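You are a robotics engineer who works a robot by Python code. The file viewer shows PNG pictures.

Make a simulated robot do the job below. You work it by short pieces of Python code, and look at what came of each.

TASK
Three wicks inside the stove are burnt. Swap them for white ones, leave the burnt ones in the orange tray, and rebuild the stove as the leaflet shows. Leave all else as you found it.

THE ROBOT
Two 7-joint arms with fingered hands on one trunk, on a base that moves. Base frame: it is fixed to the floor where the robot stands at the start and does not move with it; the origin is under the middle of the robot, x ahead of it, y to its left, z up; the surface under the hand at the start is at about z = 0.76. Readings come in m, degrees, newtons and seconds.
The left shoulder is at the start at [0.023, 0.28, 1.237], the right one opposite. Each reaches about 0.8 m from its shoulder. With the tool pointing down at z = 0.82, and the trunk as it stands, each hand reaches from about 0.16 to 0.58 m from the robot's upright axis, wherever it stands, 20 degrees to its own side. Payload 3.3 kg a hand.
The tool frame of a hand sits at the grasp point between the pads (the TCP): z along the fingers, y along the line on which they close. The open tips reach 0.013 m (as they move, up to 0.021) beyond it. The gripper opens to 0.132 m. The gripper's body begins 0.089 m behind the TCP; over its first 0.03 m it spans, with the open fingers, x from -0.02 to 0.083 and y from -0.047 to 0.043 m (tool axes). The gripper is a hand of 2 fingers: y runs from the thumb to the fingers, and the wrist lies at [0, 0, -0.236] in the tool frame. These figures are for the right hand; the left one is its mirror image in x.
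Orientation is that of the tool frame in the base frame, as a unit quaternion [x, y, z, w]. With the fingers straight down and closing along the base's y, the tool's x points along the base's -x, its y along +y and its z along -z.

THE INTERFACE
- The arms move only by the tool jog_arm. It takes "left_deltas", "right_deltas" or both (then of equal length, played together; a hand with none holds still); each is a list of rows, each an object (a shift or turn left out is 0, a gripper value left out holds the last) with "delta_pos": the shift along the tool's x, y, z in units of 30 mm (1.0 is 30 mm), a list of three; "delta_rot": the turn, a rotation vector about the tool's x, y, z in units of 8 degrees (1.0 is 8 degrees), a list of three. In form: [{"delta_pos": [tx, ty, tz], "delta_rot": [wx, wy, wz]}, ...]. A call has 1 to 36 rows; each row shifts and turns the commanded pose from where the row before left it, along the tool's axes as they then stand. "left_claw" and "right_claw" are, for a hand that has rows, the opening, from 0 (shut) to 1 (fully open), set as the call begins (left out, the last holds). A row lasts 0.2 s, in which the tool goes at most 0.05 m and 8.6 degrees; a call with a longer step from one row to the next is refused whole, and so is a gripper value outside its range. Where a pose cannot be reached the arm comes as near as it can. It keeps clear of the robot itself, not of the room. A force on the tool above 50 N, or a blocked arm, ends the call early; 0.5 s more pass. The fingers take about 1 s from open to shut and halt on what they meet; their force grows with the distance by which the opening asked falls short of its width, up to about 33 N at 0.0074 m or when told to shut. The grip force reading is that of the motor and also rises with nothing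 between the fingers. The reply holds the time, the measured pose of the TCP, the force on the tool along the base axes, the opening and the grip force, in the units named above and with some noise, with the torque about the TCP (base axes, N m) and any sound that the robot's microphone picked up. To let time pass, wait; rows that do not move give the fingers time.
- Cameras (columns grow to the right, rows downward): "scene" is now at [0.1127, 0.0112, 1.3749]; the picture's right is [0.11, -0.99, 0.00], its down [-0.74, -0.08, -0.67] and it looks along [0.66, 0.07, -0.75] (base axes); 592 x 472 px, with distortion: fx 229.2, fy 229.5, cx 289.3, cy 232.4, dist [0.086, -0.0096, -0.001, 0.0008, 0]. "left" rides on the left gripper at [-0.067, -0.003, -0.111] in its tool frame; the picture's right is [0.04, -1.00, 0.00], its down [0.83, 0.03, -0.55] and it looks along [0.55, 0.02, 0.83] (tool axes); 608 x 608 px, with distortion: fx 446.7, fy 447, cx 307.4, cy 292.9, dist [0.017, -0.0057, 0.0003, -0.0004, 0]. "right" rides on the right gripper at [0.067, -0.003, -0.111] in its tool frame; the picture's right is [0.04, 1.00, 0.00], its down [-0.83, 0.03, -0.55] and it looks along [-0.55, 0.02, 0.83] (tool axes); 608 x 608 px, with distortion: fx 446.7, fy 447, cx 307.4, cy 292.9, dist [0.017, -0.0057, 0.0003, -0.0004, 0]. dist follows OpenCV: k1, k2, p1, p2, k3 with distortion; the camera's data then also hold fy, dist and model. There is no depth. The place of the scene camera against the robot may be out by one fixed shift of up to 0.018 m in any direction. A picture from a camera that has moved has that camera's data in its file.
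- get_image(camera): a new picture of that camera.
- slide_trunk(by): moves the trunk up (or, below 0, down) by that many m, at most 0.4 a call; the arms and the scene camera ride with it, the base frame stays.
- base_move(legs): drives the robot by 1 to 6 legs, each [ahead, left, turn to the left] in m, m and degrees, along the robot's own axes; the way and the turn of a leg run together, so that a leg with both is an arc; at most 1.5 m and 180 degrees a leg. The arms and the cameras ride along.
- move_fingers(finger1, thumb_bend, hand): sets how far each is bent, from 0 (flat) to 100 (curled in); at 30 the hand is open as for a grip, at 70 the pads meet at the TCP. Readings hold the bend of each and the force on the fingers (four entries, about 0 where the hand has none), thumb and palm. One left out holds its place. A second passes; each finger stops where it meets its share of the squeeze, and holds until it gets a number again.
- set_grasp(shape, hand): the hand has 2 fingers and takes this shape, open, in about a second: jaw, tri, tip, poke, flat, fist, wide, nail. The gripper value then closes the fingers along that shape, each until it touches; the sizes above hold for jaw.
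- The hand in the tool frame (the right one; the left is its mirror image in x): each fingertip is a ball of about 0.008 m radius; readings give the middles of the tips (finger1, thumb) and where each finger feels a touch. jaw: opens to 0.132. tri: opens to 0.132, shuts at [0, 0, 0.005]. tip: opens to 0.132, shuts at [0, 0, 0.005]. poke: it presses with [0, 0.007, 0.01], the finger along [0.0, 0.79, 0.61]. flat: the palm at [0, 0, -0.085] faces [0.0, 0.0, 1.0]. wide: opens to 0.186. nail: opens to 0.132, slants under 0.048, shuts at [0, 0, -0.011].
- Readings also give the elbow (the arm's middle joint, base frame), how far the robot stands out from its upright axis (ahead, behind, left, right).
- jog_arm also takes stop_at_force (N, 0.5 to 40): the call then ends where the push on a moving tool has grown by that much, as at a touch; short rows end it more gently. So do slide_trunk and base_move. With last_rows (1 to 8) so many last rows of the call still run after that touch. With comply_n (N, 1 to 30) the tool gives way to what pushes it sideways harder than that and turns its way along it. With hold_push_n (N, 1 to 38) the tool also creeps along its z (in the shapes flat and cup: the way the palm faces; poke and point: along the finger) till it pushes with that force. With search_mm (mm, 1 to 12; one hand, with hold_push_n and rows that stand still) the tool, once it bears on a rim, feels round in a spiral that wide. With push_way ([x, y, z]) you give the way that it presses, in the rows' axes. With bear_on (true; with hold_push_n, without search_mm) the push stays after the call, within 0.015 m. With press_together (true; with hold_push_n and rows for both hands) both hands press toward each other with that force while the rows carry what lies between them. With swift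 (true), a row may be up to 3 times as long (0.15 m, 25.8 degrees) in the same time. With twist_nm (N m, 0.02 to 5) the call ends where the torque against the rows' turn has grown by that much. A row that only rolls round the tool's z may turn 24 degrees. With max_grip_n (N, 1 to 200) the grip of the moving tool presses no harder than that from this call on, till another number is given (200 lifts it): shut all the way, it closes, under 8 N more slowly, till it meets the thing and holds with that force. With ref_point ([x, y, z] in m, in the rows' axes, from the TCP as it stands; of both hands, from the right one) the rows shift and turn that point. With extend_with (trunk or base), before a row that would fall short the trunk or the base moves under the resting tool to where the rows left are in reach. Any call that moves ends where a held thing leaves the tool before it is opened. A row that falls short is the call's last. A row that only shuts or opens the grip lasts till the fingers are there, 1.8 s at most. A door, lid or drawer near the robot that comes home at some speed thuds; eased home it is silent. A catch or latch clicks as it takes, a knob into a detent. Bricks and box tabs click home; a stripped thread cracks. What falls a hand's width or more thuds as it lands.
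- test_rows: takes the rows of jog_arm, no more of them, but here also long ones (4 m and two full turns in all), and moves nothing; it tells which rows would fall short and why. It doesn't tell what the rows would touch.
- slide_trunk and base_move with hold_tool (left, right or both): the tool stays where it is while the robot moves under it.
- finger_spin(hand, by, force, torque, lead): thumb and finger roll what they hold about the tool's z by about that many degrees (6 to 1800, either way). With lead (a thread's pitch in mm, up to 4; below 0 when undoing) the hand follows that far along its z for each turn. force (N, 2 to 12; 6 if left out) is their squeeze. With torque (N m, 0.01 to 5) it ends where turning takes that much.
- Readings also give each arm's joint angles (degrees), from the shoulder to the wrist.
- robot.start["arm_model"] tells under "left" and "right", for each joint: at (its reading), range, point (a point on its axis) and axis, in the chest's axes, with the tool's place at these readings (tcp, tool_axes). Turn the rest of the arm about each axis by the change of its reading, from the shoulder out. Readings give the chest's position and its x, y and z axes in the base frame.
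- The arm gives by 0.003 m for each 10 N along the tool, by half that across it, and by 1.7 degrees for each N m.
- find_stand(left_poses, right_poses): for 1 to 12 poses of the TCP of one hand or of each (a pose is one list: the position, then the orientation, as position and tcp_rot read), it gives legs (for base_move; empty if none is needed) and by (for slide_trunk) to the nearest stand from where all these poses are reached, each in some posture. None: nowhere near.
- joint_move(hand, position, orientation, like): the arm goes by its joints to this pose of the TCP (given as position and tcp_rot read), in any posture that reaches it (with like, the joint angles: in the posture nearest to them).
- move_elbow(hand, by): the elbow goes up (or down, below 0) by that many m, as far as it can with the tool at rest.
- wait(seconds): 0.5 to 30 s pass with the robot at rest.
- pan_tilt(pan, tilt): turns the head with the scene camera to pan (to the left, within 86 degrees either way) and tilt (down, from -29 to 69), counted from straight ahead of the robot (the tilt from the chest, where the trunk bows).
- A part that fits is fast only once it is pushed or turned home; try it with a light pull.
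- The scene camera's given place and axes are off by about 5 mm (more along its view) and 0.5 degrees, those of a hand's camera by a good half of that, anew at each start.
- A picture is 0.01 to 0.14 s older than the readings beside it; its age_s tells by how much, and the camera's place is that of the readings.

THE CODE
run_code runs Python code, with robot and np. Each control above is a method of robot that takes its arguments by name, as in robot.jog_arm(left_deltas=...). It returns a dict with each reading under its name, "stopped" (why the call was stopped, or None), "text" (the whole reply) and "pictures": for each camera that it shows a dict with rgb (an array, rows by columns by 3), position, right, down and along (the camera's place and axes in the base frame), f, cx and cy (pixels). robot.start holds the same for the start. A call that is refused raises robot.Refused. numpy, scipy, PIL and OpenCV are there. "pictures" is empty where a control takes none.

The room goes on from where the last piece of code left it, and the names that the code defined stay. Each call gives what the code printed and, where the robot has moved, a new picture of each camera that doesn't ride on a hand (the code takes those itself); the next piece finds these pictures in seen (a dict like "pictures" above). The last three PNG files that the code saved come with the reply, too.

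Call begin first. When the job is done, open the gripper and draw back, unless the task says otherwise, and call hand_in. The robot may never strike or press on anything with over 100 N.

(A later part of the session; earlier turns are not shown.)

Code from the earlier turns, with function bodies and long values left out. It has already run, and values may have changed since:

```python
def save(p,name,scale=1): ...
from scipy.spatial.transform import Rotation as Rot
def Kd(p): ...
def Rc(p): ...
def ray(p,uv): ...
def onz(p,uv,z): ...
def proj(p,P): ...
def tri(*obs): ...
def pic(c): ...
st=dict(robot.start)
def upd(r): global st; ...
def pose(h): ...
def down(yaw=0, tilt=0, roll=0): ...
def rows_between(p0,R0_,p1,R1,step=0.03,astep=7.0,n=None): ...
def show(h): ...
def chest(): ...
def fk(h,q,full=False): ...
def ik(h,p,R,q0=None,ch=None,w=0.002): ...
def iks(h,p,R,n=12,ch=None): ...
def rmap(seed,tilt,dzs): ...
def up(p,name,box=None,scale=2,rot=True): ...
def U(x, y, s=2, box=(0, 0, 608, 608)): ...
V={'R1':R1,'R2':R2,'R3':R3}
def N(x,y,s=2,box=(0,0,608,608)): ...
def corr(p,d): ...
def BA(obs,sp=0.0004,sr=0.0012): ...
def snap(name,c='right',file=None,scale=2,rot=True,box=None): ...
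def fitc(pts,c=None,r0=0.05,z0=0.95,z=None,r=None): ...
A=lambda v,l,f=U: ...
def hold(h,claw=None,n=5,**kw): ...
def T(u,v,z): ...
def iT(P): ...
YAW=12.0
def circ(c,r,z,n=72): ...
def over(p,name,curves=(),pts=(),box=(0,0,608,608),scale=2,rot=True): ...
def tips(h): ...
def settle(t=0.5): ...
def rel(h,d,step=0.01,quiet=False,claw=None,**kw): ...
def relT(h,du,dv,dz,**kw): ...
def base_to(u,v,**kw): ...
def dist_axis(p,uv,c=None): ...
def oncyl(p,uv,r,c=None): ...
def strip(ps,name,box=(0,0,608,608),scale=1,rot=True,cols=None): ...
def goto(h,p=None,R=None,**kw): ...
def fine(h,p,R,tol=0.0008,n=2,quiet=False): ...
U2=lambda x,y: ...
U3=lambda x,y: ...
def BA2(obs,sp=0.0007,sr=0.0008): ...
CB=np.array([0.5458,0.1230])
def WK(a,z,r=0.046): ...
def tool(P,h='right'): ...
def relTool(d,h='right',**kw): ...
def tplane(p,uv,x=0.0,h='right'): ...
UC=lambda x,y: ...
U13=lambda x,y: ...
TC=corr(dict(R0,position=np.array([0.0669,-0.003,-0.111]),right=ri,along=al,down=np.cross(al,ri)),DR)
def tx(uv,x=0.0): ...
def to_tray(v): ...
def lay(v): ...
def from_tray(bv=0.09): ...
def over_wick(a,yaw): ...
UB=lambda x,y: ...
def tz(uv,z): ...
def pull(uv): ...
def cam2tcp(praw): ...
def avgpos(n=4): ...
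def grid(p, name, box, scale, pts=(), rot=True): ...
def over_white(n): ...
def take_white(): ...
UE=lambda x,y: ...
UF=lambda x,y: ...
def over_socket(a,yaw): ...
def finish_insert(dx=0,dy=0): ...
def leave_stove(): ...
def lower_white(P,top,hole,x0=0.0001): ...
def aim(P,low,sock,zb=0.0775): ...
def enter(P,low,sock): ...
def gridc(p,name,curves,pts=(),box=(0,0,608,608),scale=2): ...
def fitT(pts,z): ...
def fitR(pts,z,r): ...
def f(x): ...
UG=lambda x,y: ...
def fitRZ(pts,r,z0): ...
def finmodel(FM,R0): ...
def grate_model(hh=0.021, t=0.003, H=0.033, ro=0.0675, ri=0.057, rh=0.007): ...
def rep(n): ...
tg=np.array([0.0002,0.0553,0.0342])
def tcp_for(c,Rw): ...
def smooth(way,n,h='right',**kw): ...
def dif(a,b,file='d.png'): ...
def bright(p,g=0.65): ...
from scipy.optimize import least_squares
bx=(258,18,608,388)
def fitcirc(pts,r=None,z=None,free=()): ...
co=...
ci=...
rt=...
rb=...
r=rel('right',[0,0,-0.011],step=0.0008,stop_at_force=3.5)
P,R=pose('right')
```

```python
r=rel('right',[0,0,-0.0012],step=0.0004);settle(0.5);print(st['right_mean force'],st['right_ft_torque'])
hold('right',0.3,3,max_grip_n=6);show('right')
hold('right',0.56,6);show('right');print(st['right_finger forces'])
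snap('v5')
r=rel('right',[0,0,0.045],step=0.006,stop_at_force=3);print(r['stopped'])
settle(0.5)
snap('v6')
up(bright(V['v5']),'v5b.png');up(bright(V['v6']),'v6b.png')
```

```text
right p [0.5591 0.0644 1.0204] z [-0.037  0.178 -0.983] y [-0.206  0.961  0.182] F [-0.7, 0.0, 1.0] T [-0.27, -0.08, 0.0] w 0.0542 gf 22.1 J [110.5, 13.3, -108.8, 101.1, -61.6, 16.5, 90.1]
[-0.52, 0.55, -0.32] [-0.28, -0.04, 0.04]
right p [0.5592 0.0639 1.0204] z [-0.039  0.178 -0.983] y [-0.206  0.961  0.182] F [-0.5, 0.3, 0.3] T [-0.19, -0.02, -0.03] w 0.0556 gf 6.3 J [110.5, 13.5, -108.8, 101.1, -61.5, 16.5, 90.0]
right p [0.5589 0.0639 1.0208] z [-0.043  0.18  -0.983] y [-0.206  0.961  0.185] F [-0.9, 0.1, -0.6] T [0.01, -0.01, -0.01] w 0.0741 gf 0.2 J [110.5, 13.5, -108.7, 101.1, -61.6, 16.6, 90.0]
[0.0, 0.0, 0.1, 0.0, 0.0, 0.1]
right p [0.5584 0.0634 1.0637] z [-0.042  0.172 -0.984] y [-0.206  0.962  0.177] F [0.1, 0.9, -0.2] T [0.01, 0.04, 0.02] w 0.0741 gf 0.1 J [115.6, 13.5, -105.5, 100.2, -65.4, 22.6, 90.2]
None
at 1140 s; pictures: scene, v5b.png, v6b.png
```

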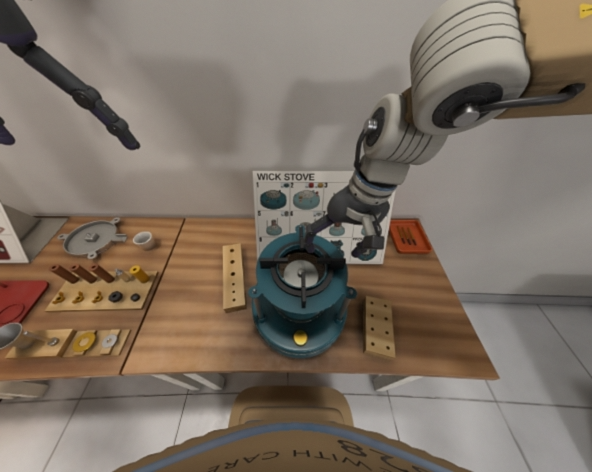

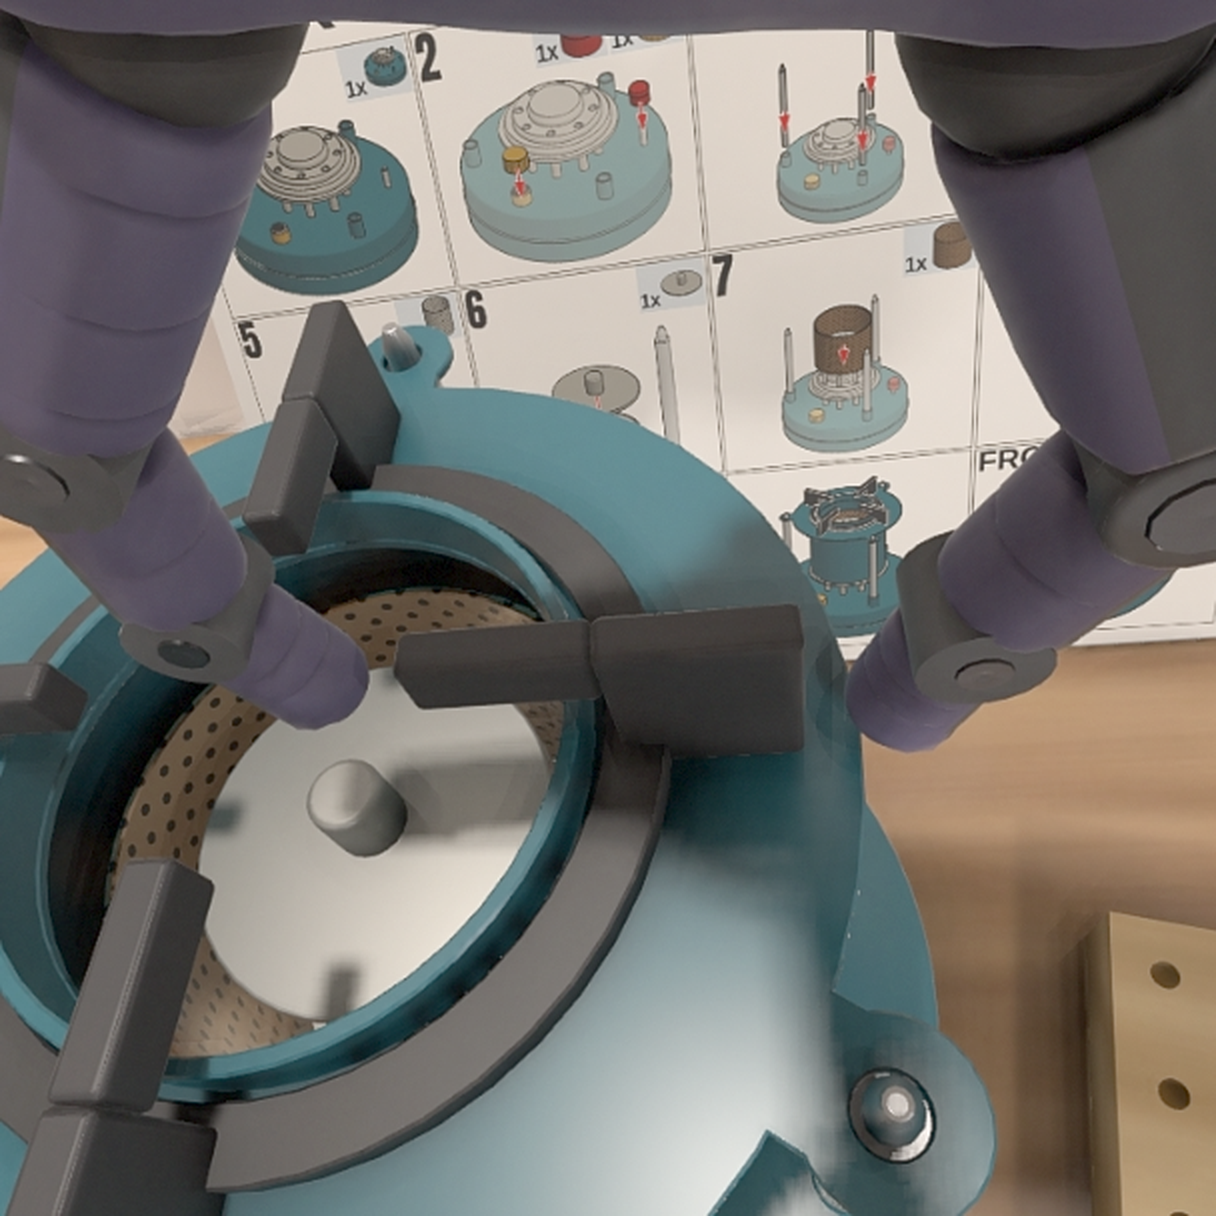

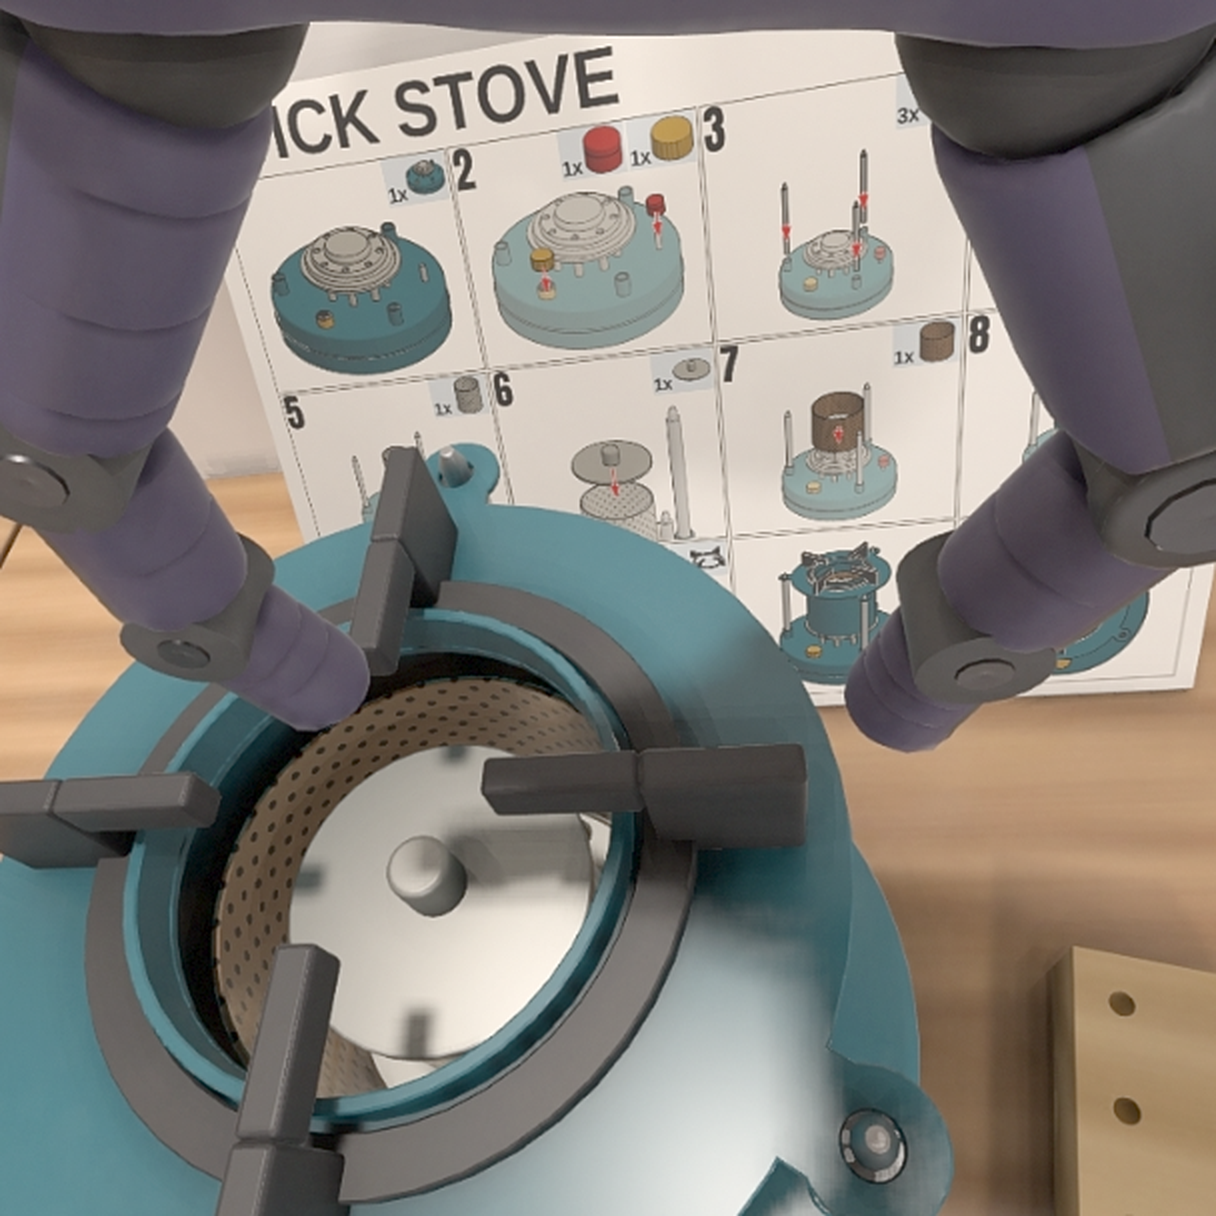

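```python
def toolpose(p):
    C=np.c_[p['right'],p['down'],p['along']];Ct=np.c_[TC['right'],TC['down'],TC['along']]
    R=Rot.from_matrix(C@np.linalg.inv(Ct));return np.array(p['position'])-R.apply(TC['position']),R
for n in ('a1','a4','b1'):
    p,R=toolpose(V[n]);print(n,np.round(iT(p),3),np.round(R.apply([0,0,1]),2),np.round(R.apply([0,1,0]),2),goto('right',p,R,test=True)[:150])
strip([V['a1'],V['a4'],V['b1']],'s.png',(0,0,608,608),0.9)
```

```text
a1 [-0.093 -0.014  1.139] [ 0.01 -0.   -1.  ] [-0.21  0.98 -0.  ] every row is in reach
right fingertips at the last pose, as now bent (base frame): [[0.448, 0.134, 1.134], [0.468, 0.045, 1.133]]
a4 [-0.01 -0.02  1.16] [ 0.49  0.11 -0.86] [ 0.21 -0.98 -0.  ] right hand would fall short: row 12, 13, 14, 15, 16, 17, 18, 19, 20, 21, 22, 23, 24, 25, 26 (row 12: joint 5, 7 at its end (1 is at the shoulder); sho
b1 [-0.021 -0.203  1.001] [-0.13  0.63 -0.77] [-0.98 -0.2  -0.  ] every row is in reach
right fingertips at the last pose, as now bent (base frame): [[0.523, -0.085, 0.996], [0.612, -0.067, 0.997]]
at 1140 s; pictures: scene, s.png
```

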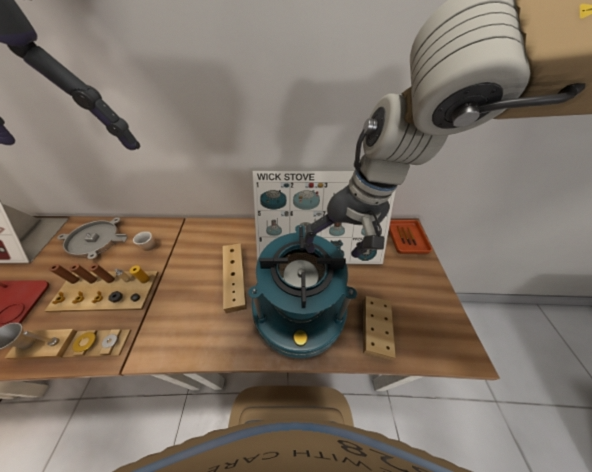

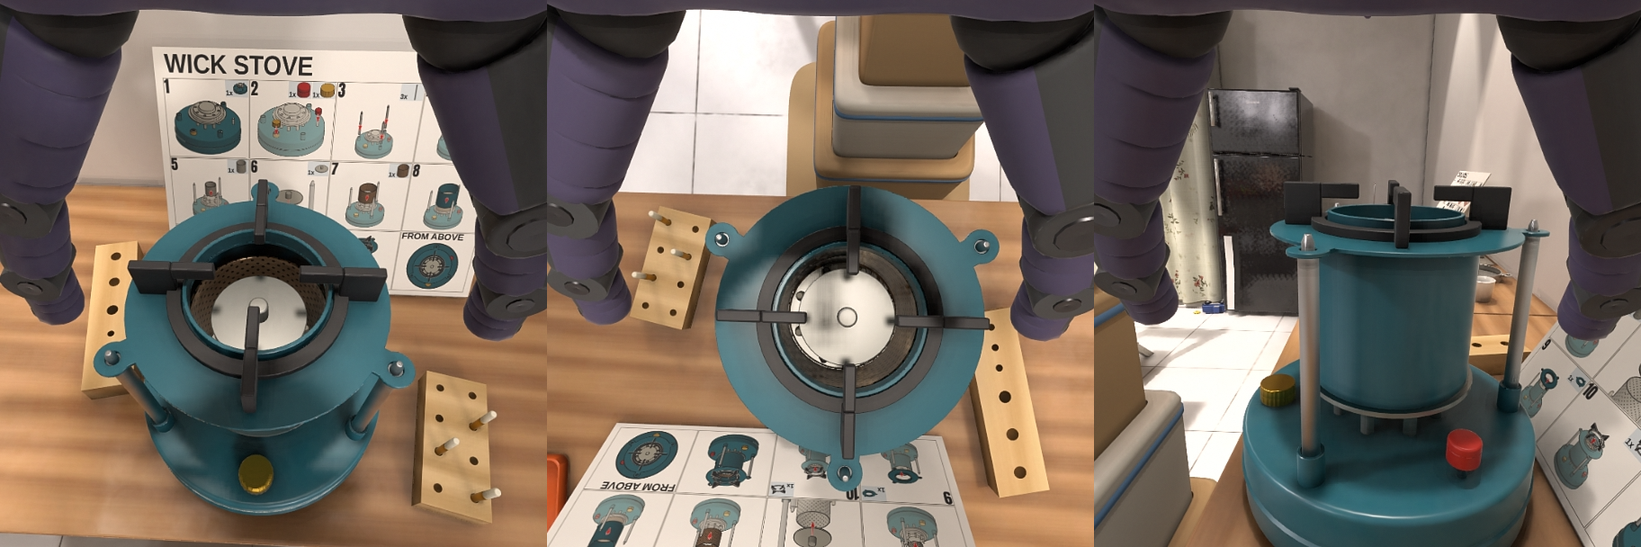

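```python
rel('right',[0,0,0.05],step=0.015,claw=1.0,max_grip_n=200)
p,R=toolpose(V['a1']);goto('right',p,R,step=0.02);settle(0.6);snap('w1')
goto('right',T(-0.02,-0.19,1.13),down(YAW+50,10),step=0.025)
goto('right',T(0.0,-0.20,1.09),down(YAW+90,20),step=0.02,stop_at_force=5)
p,R=toolpose(V['b1']);goto('right',p,R,step=0.015,stop_at_force=5);settle(0.6);snap('w2')
strip([V['a1'],V['w1']],'s1.png',(0,0,608,608),1.4)
strip([V['b1'],V['w2']],'s2.png',(80,0,500,460),2)
```

```text
right p [0.5572 0.0644 1.1138] z [-0.042  0.172 -0.984] y [-0.206  0.962  0.177] F [-0.1, 0.5, 0.3] T [-0.02, -0.01, 0.0] w 0.1315 gf 0.0 J [121.2, 13.4, -102.4, 97.7, -69.4, 29.6, 88.9]
right p [0.4583 0.0899 1.1378] z [ 0.012  0.005 -1.   ] y [-0.209  0.978  0.003] F [0.1, 0.2, -0.2] T [0.04, -0.02, 0.05] w 0.1315 gf 0.0 J [130.8, -1.3, -95.7, 105.0, -71.6, 36.0, 110.4]
right p [ 0.5653 -0.0664  1.1309] z [ 0.084  0.153 -0.985] y [-0.884  0.467 -0.003] F [0.1, 0.1, 0.1] T [0.01, 0.03, 0.01] w 0.1315 gf 0.1 J [134.6, 35.8, -112.2, 120.4, -67.0, 26.8, 36.1]
right p [ 0.5897 -0.0725  1.09  ] z [-0.077  0.334 -0.94 ] y [-0.978 -0.208  0.006] F [0.6, 0.8, 0.2] T [0.03, 0.02, -0.01] w 0.1315 gf 0.0 J [126.3, 43.4, -119.4, 110.6, -57.4, 30.2, -17.9]
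right p [ 0.5683 -0.0825  1.001 ] z [-0.132  0.627 -0.768] y [-0.978 -0.209 -0.002] F [0.5, 0.6, 0.7] T [0.02, 0.01, -0.02] w 0.1315 gf 0.0 J [106.6, 60.9, -122.3, 112.2, -37.8, 24.8, -33.4]
at 1156 s; pictures: scene, s1.png, s2.png
```

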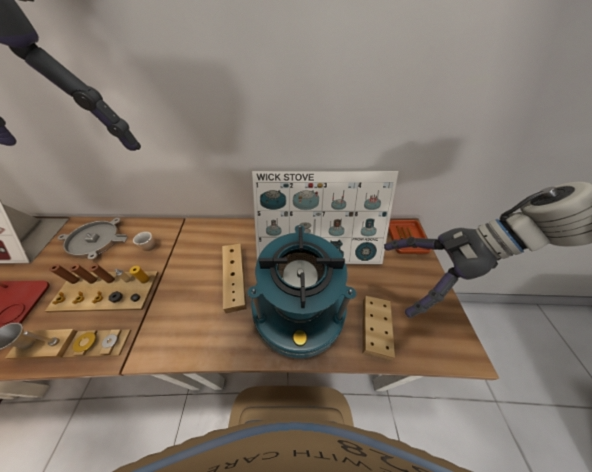

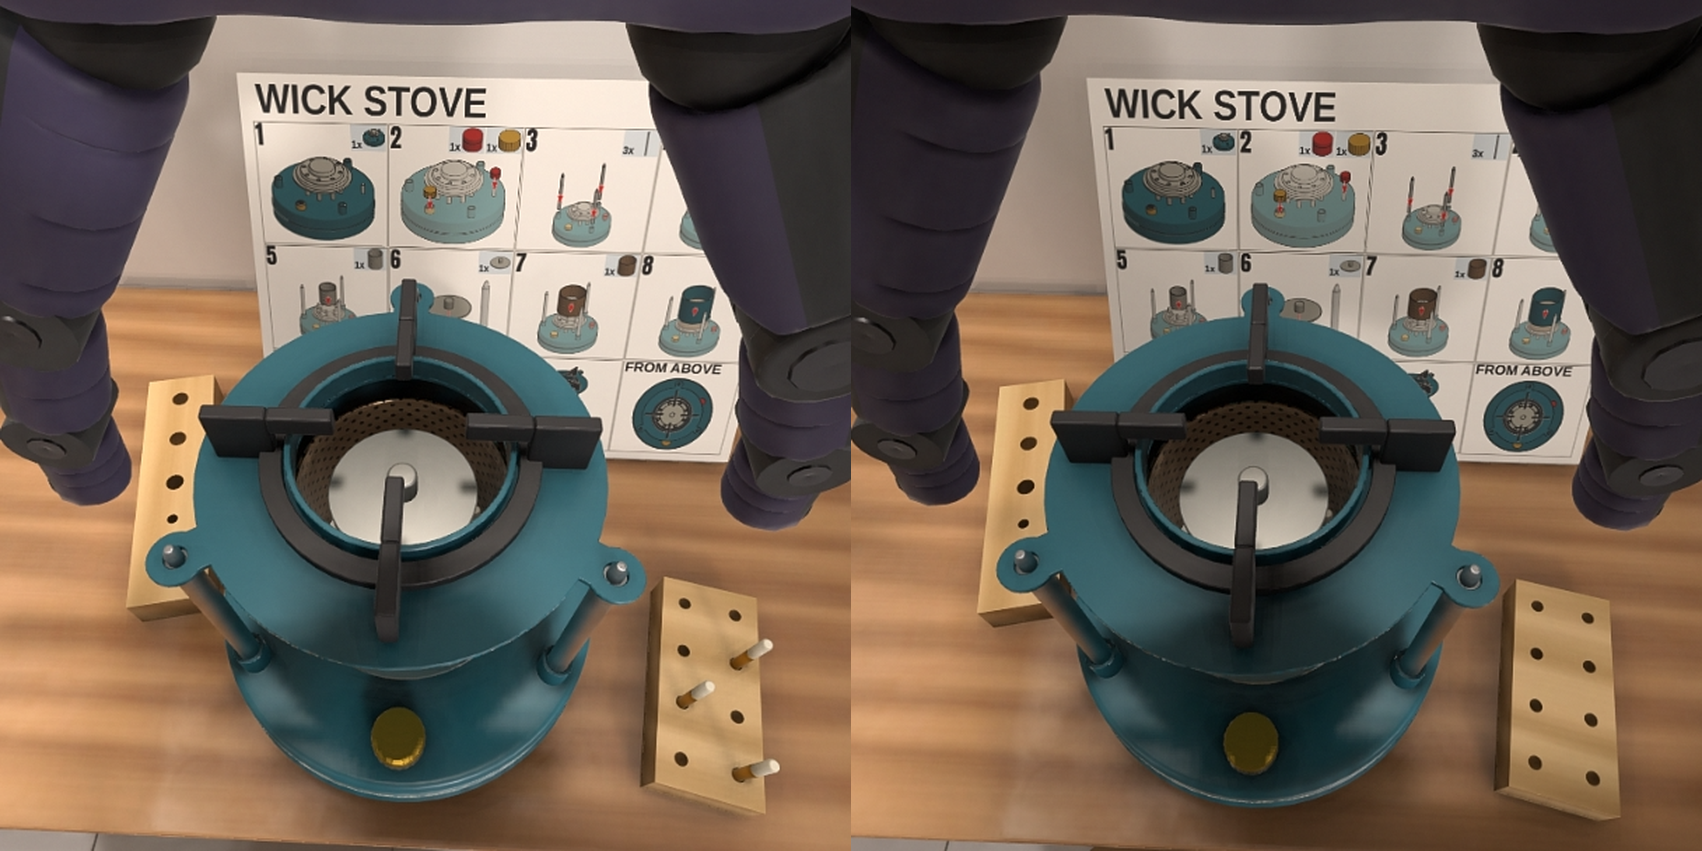

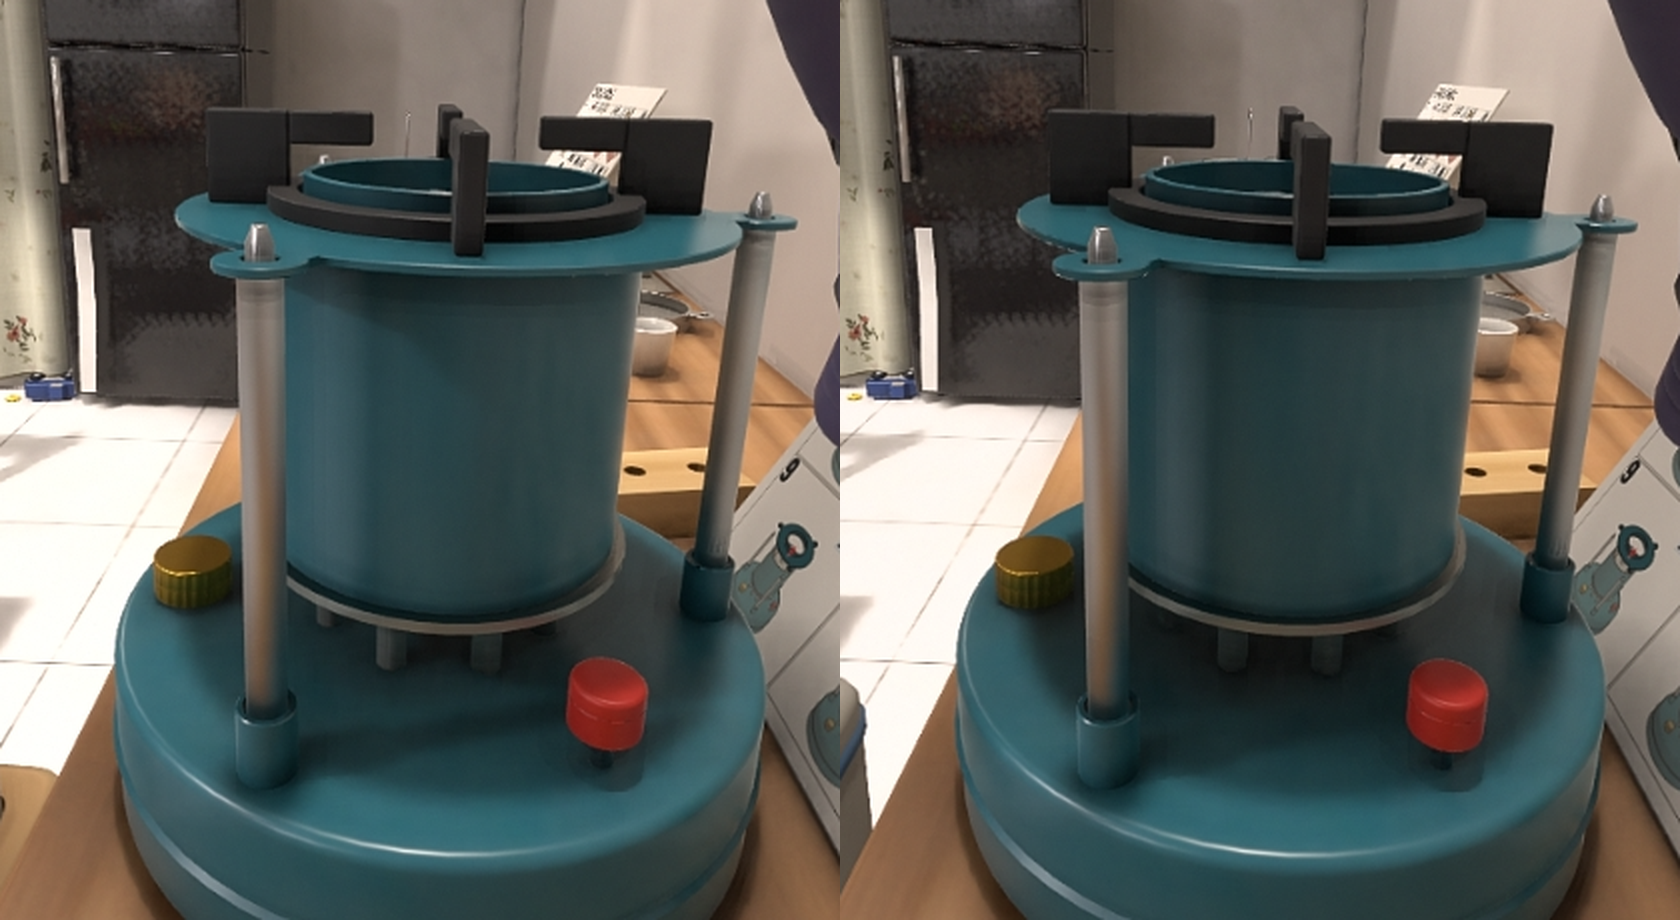

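```python
goto('right',T(-0.01,-0.26,1.07),down(YAW+90,20),step=0.02,stop_at_force=5)
goto('right',T(0.08,-0.37,0.99),down(YAW,0),step=0.02)
settle(0.6);snap('w3');up(V['w3'],'w3.png')
goto('right',T(-0.06,-0.38,1.08),down(YAW,0),step=0.025)
settle(2);show('left');show('right')
p=pic('scene');up(p,'sc.png',None,2,False)
```

```text
right p [ 0.591  -0.1312  1.072 ] z [-0.066  0.341 -0.938] y [-0.979 -0.202 -0.005] F [-0.4, -0.9, 0.3] T [-0.01, 0.04, -0.02] w 0.1315 gf 0.1 J [126.6, 53.4, -122.9, 112.1, -60.8, 28.5, -28.0]
right p [ 0.7012 -0.2224  0.9887] z [-0.002 -0.002 -1.   ] y [-0.205  0.979 -0.002] F [0.3, -0.6, -0.5] T [-0.04, 0.0, -0.02] w 0.1315 gf 0.1 J [110.5, 37.6, -126.7, 76.6, -69.9, 20.6, 37.8]
right p [ 0.5682 -0.2603  1.0806] z [-0.006 -0.003 -1.   ] y [-0.207  0.978 -0.001] F [0.4, -0.2, 0.4] T [-0.02, 0.03, -0.02] w 0.1315 gf 0.0 J [140.6, 58.1, -130.7, 119.4, -81.8, 23.0, 53.9]
left p [0.512  0.4336 1.2661] z [-0.002 -0.    -1.   ] y [-0.209  0.978  0.   ] F [0.4, 0.0, -1.1] T [0.02, -0.04, -0.01] w 0.1308 gf 0.1 J [151.1, 11.5, -146.2, 73.5, -82.4, 65.0, -145.2]
right p [ 0.5681 -0.2603  1.0806] z [-0.006 -0.003 -1.   ] y [-0.207  0.978 -0.001] F [0.0, -0.8, 0.1] T [-0.01, 0.0, 0.01] w 0.1315 gf 0.0 J [140.6, 58.1, -130.7, 119.4, -81.8, 23.0, 53.9]
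at 1170 s; pictures: scene, w3.png, sc.png
```

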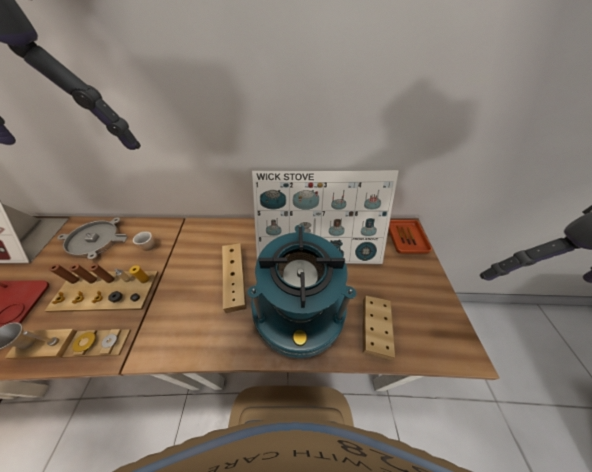

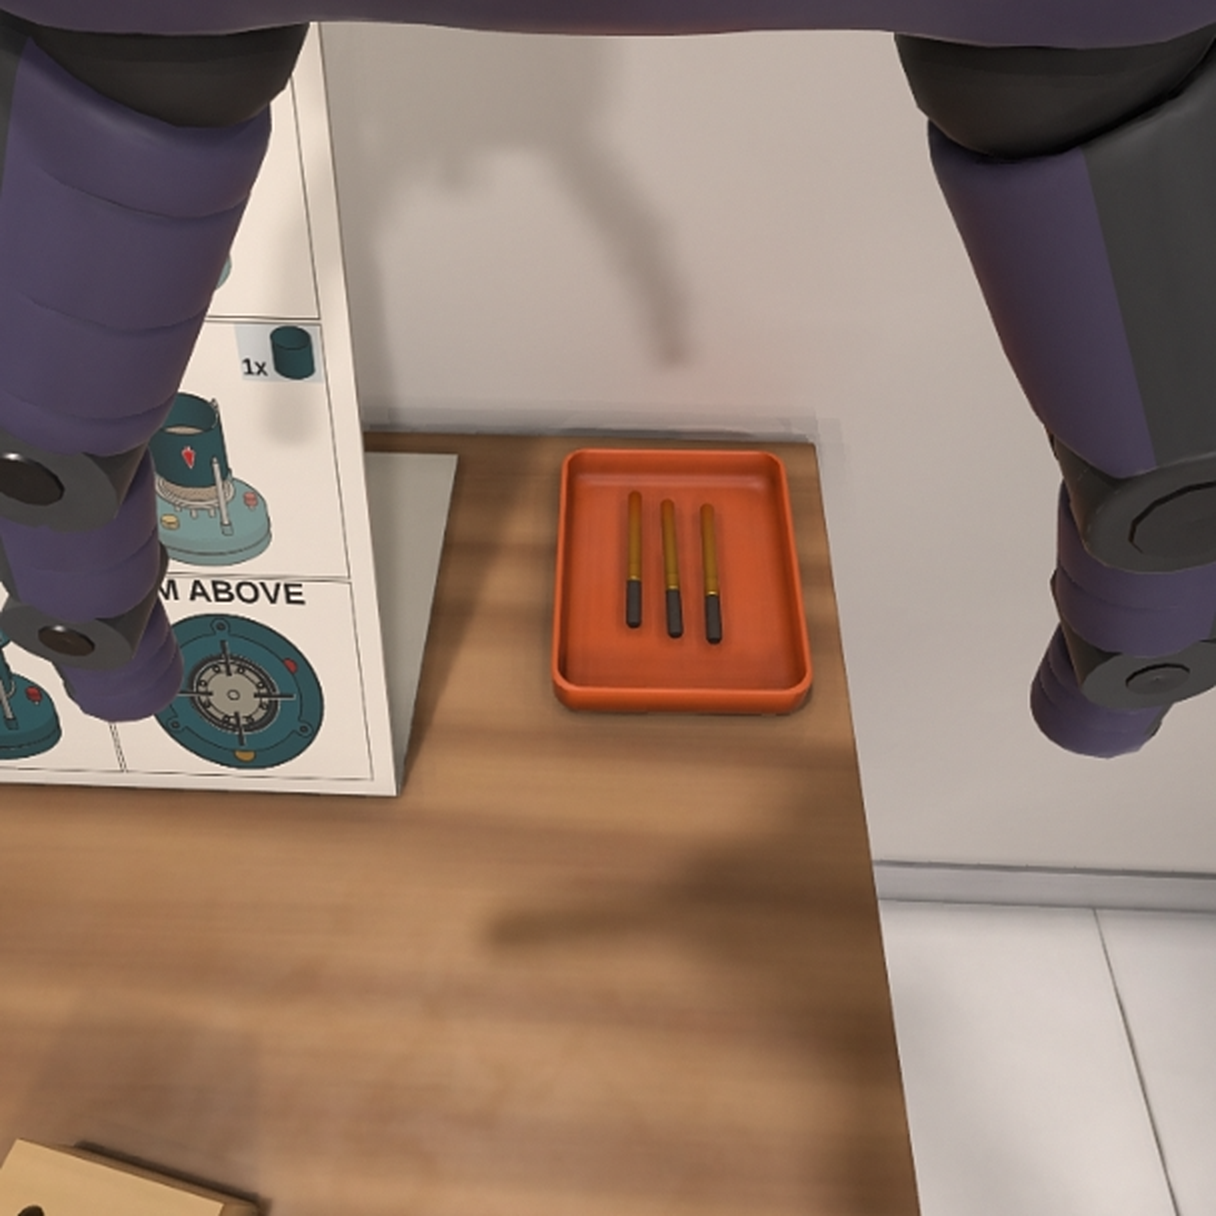

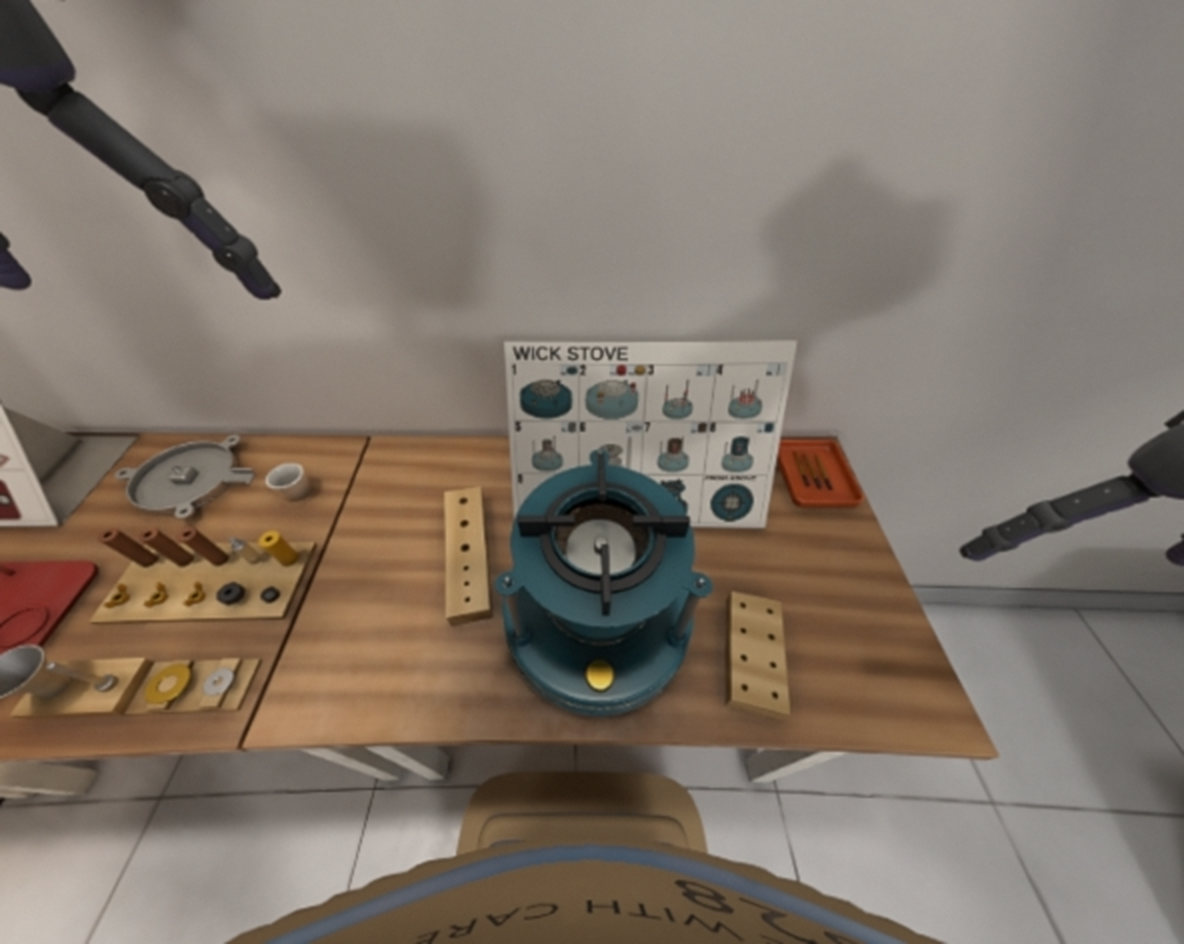

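Request:
hand_in()

```text
Handed in.
```

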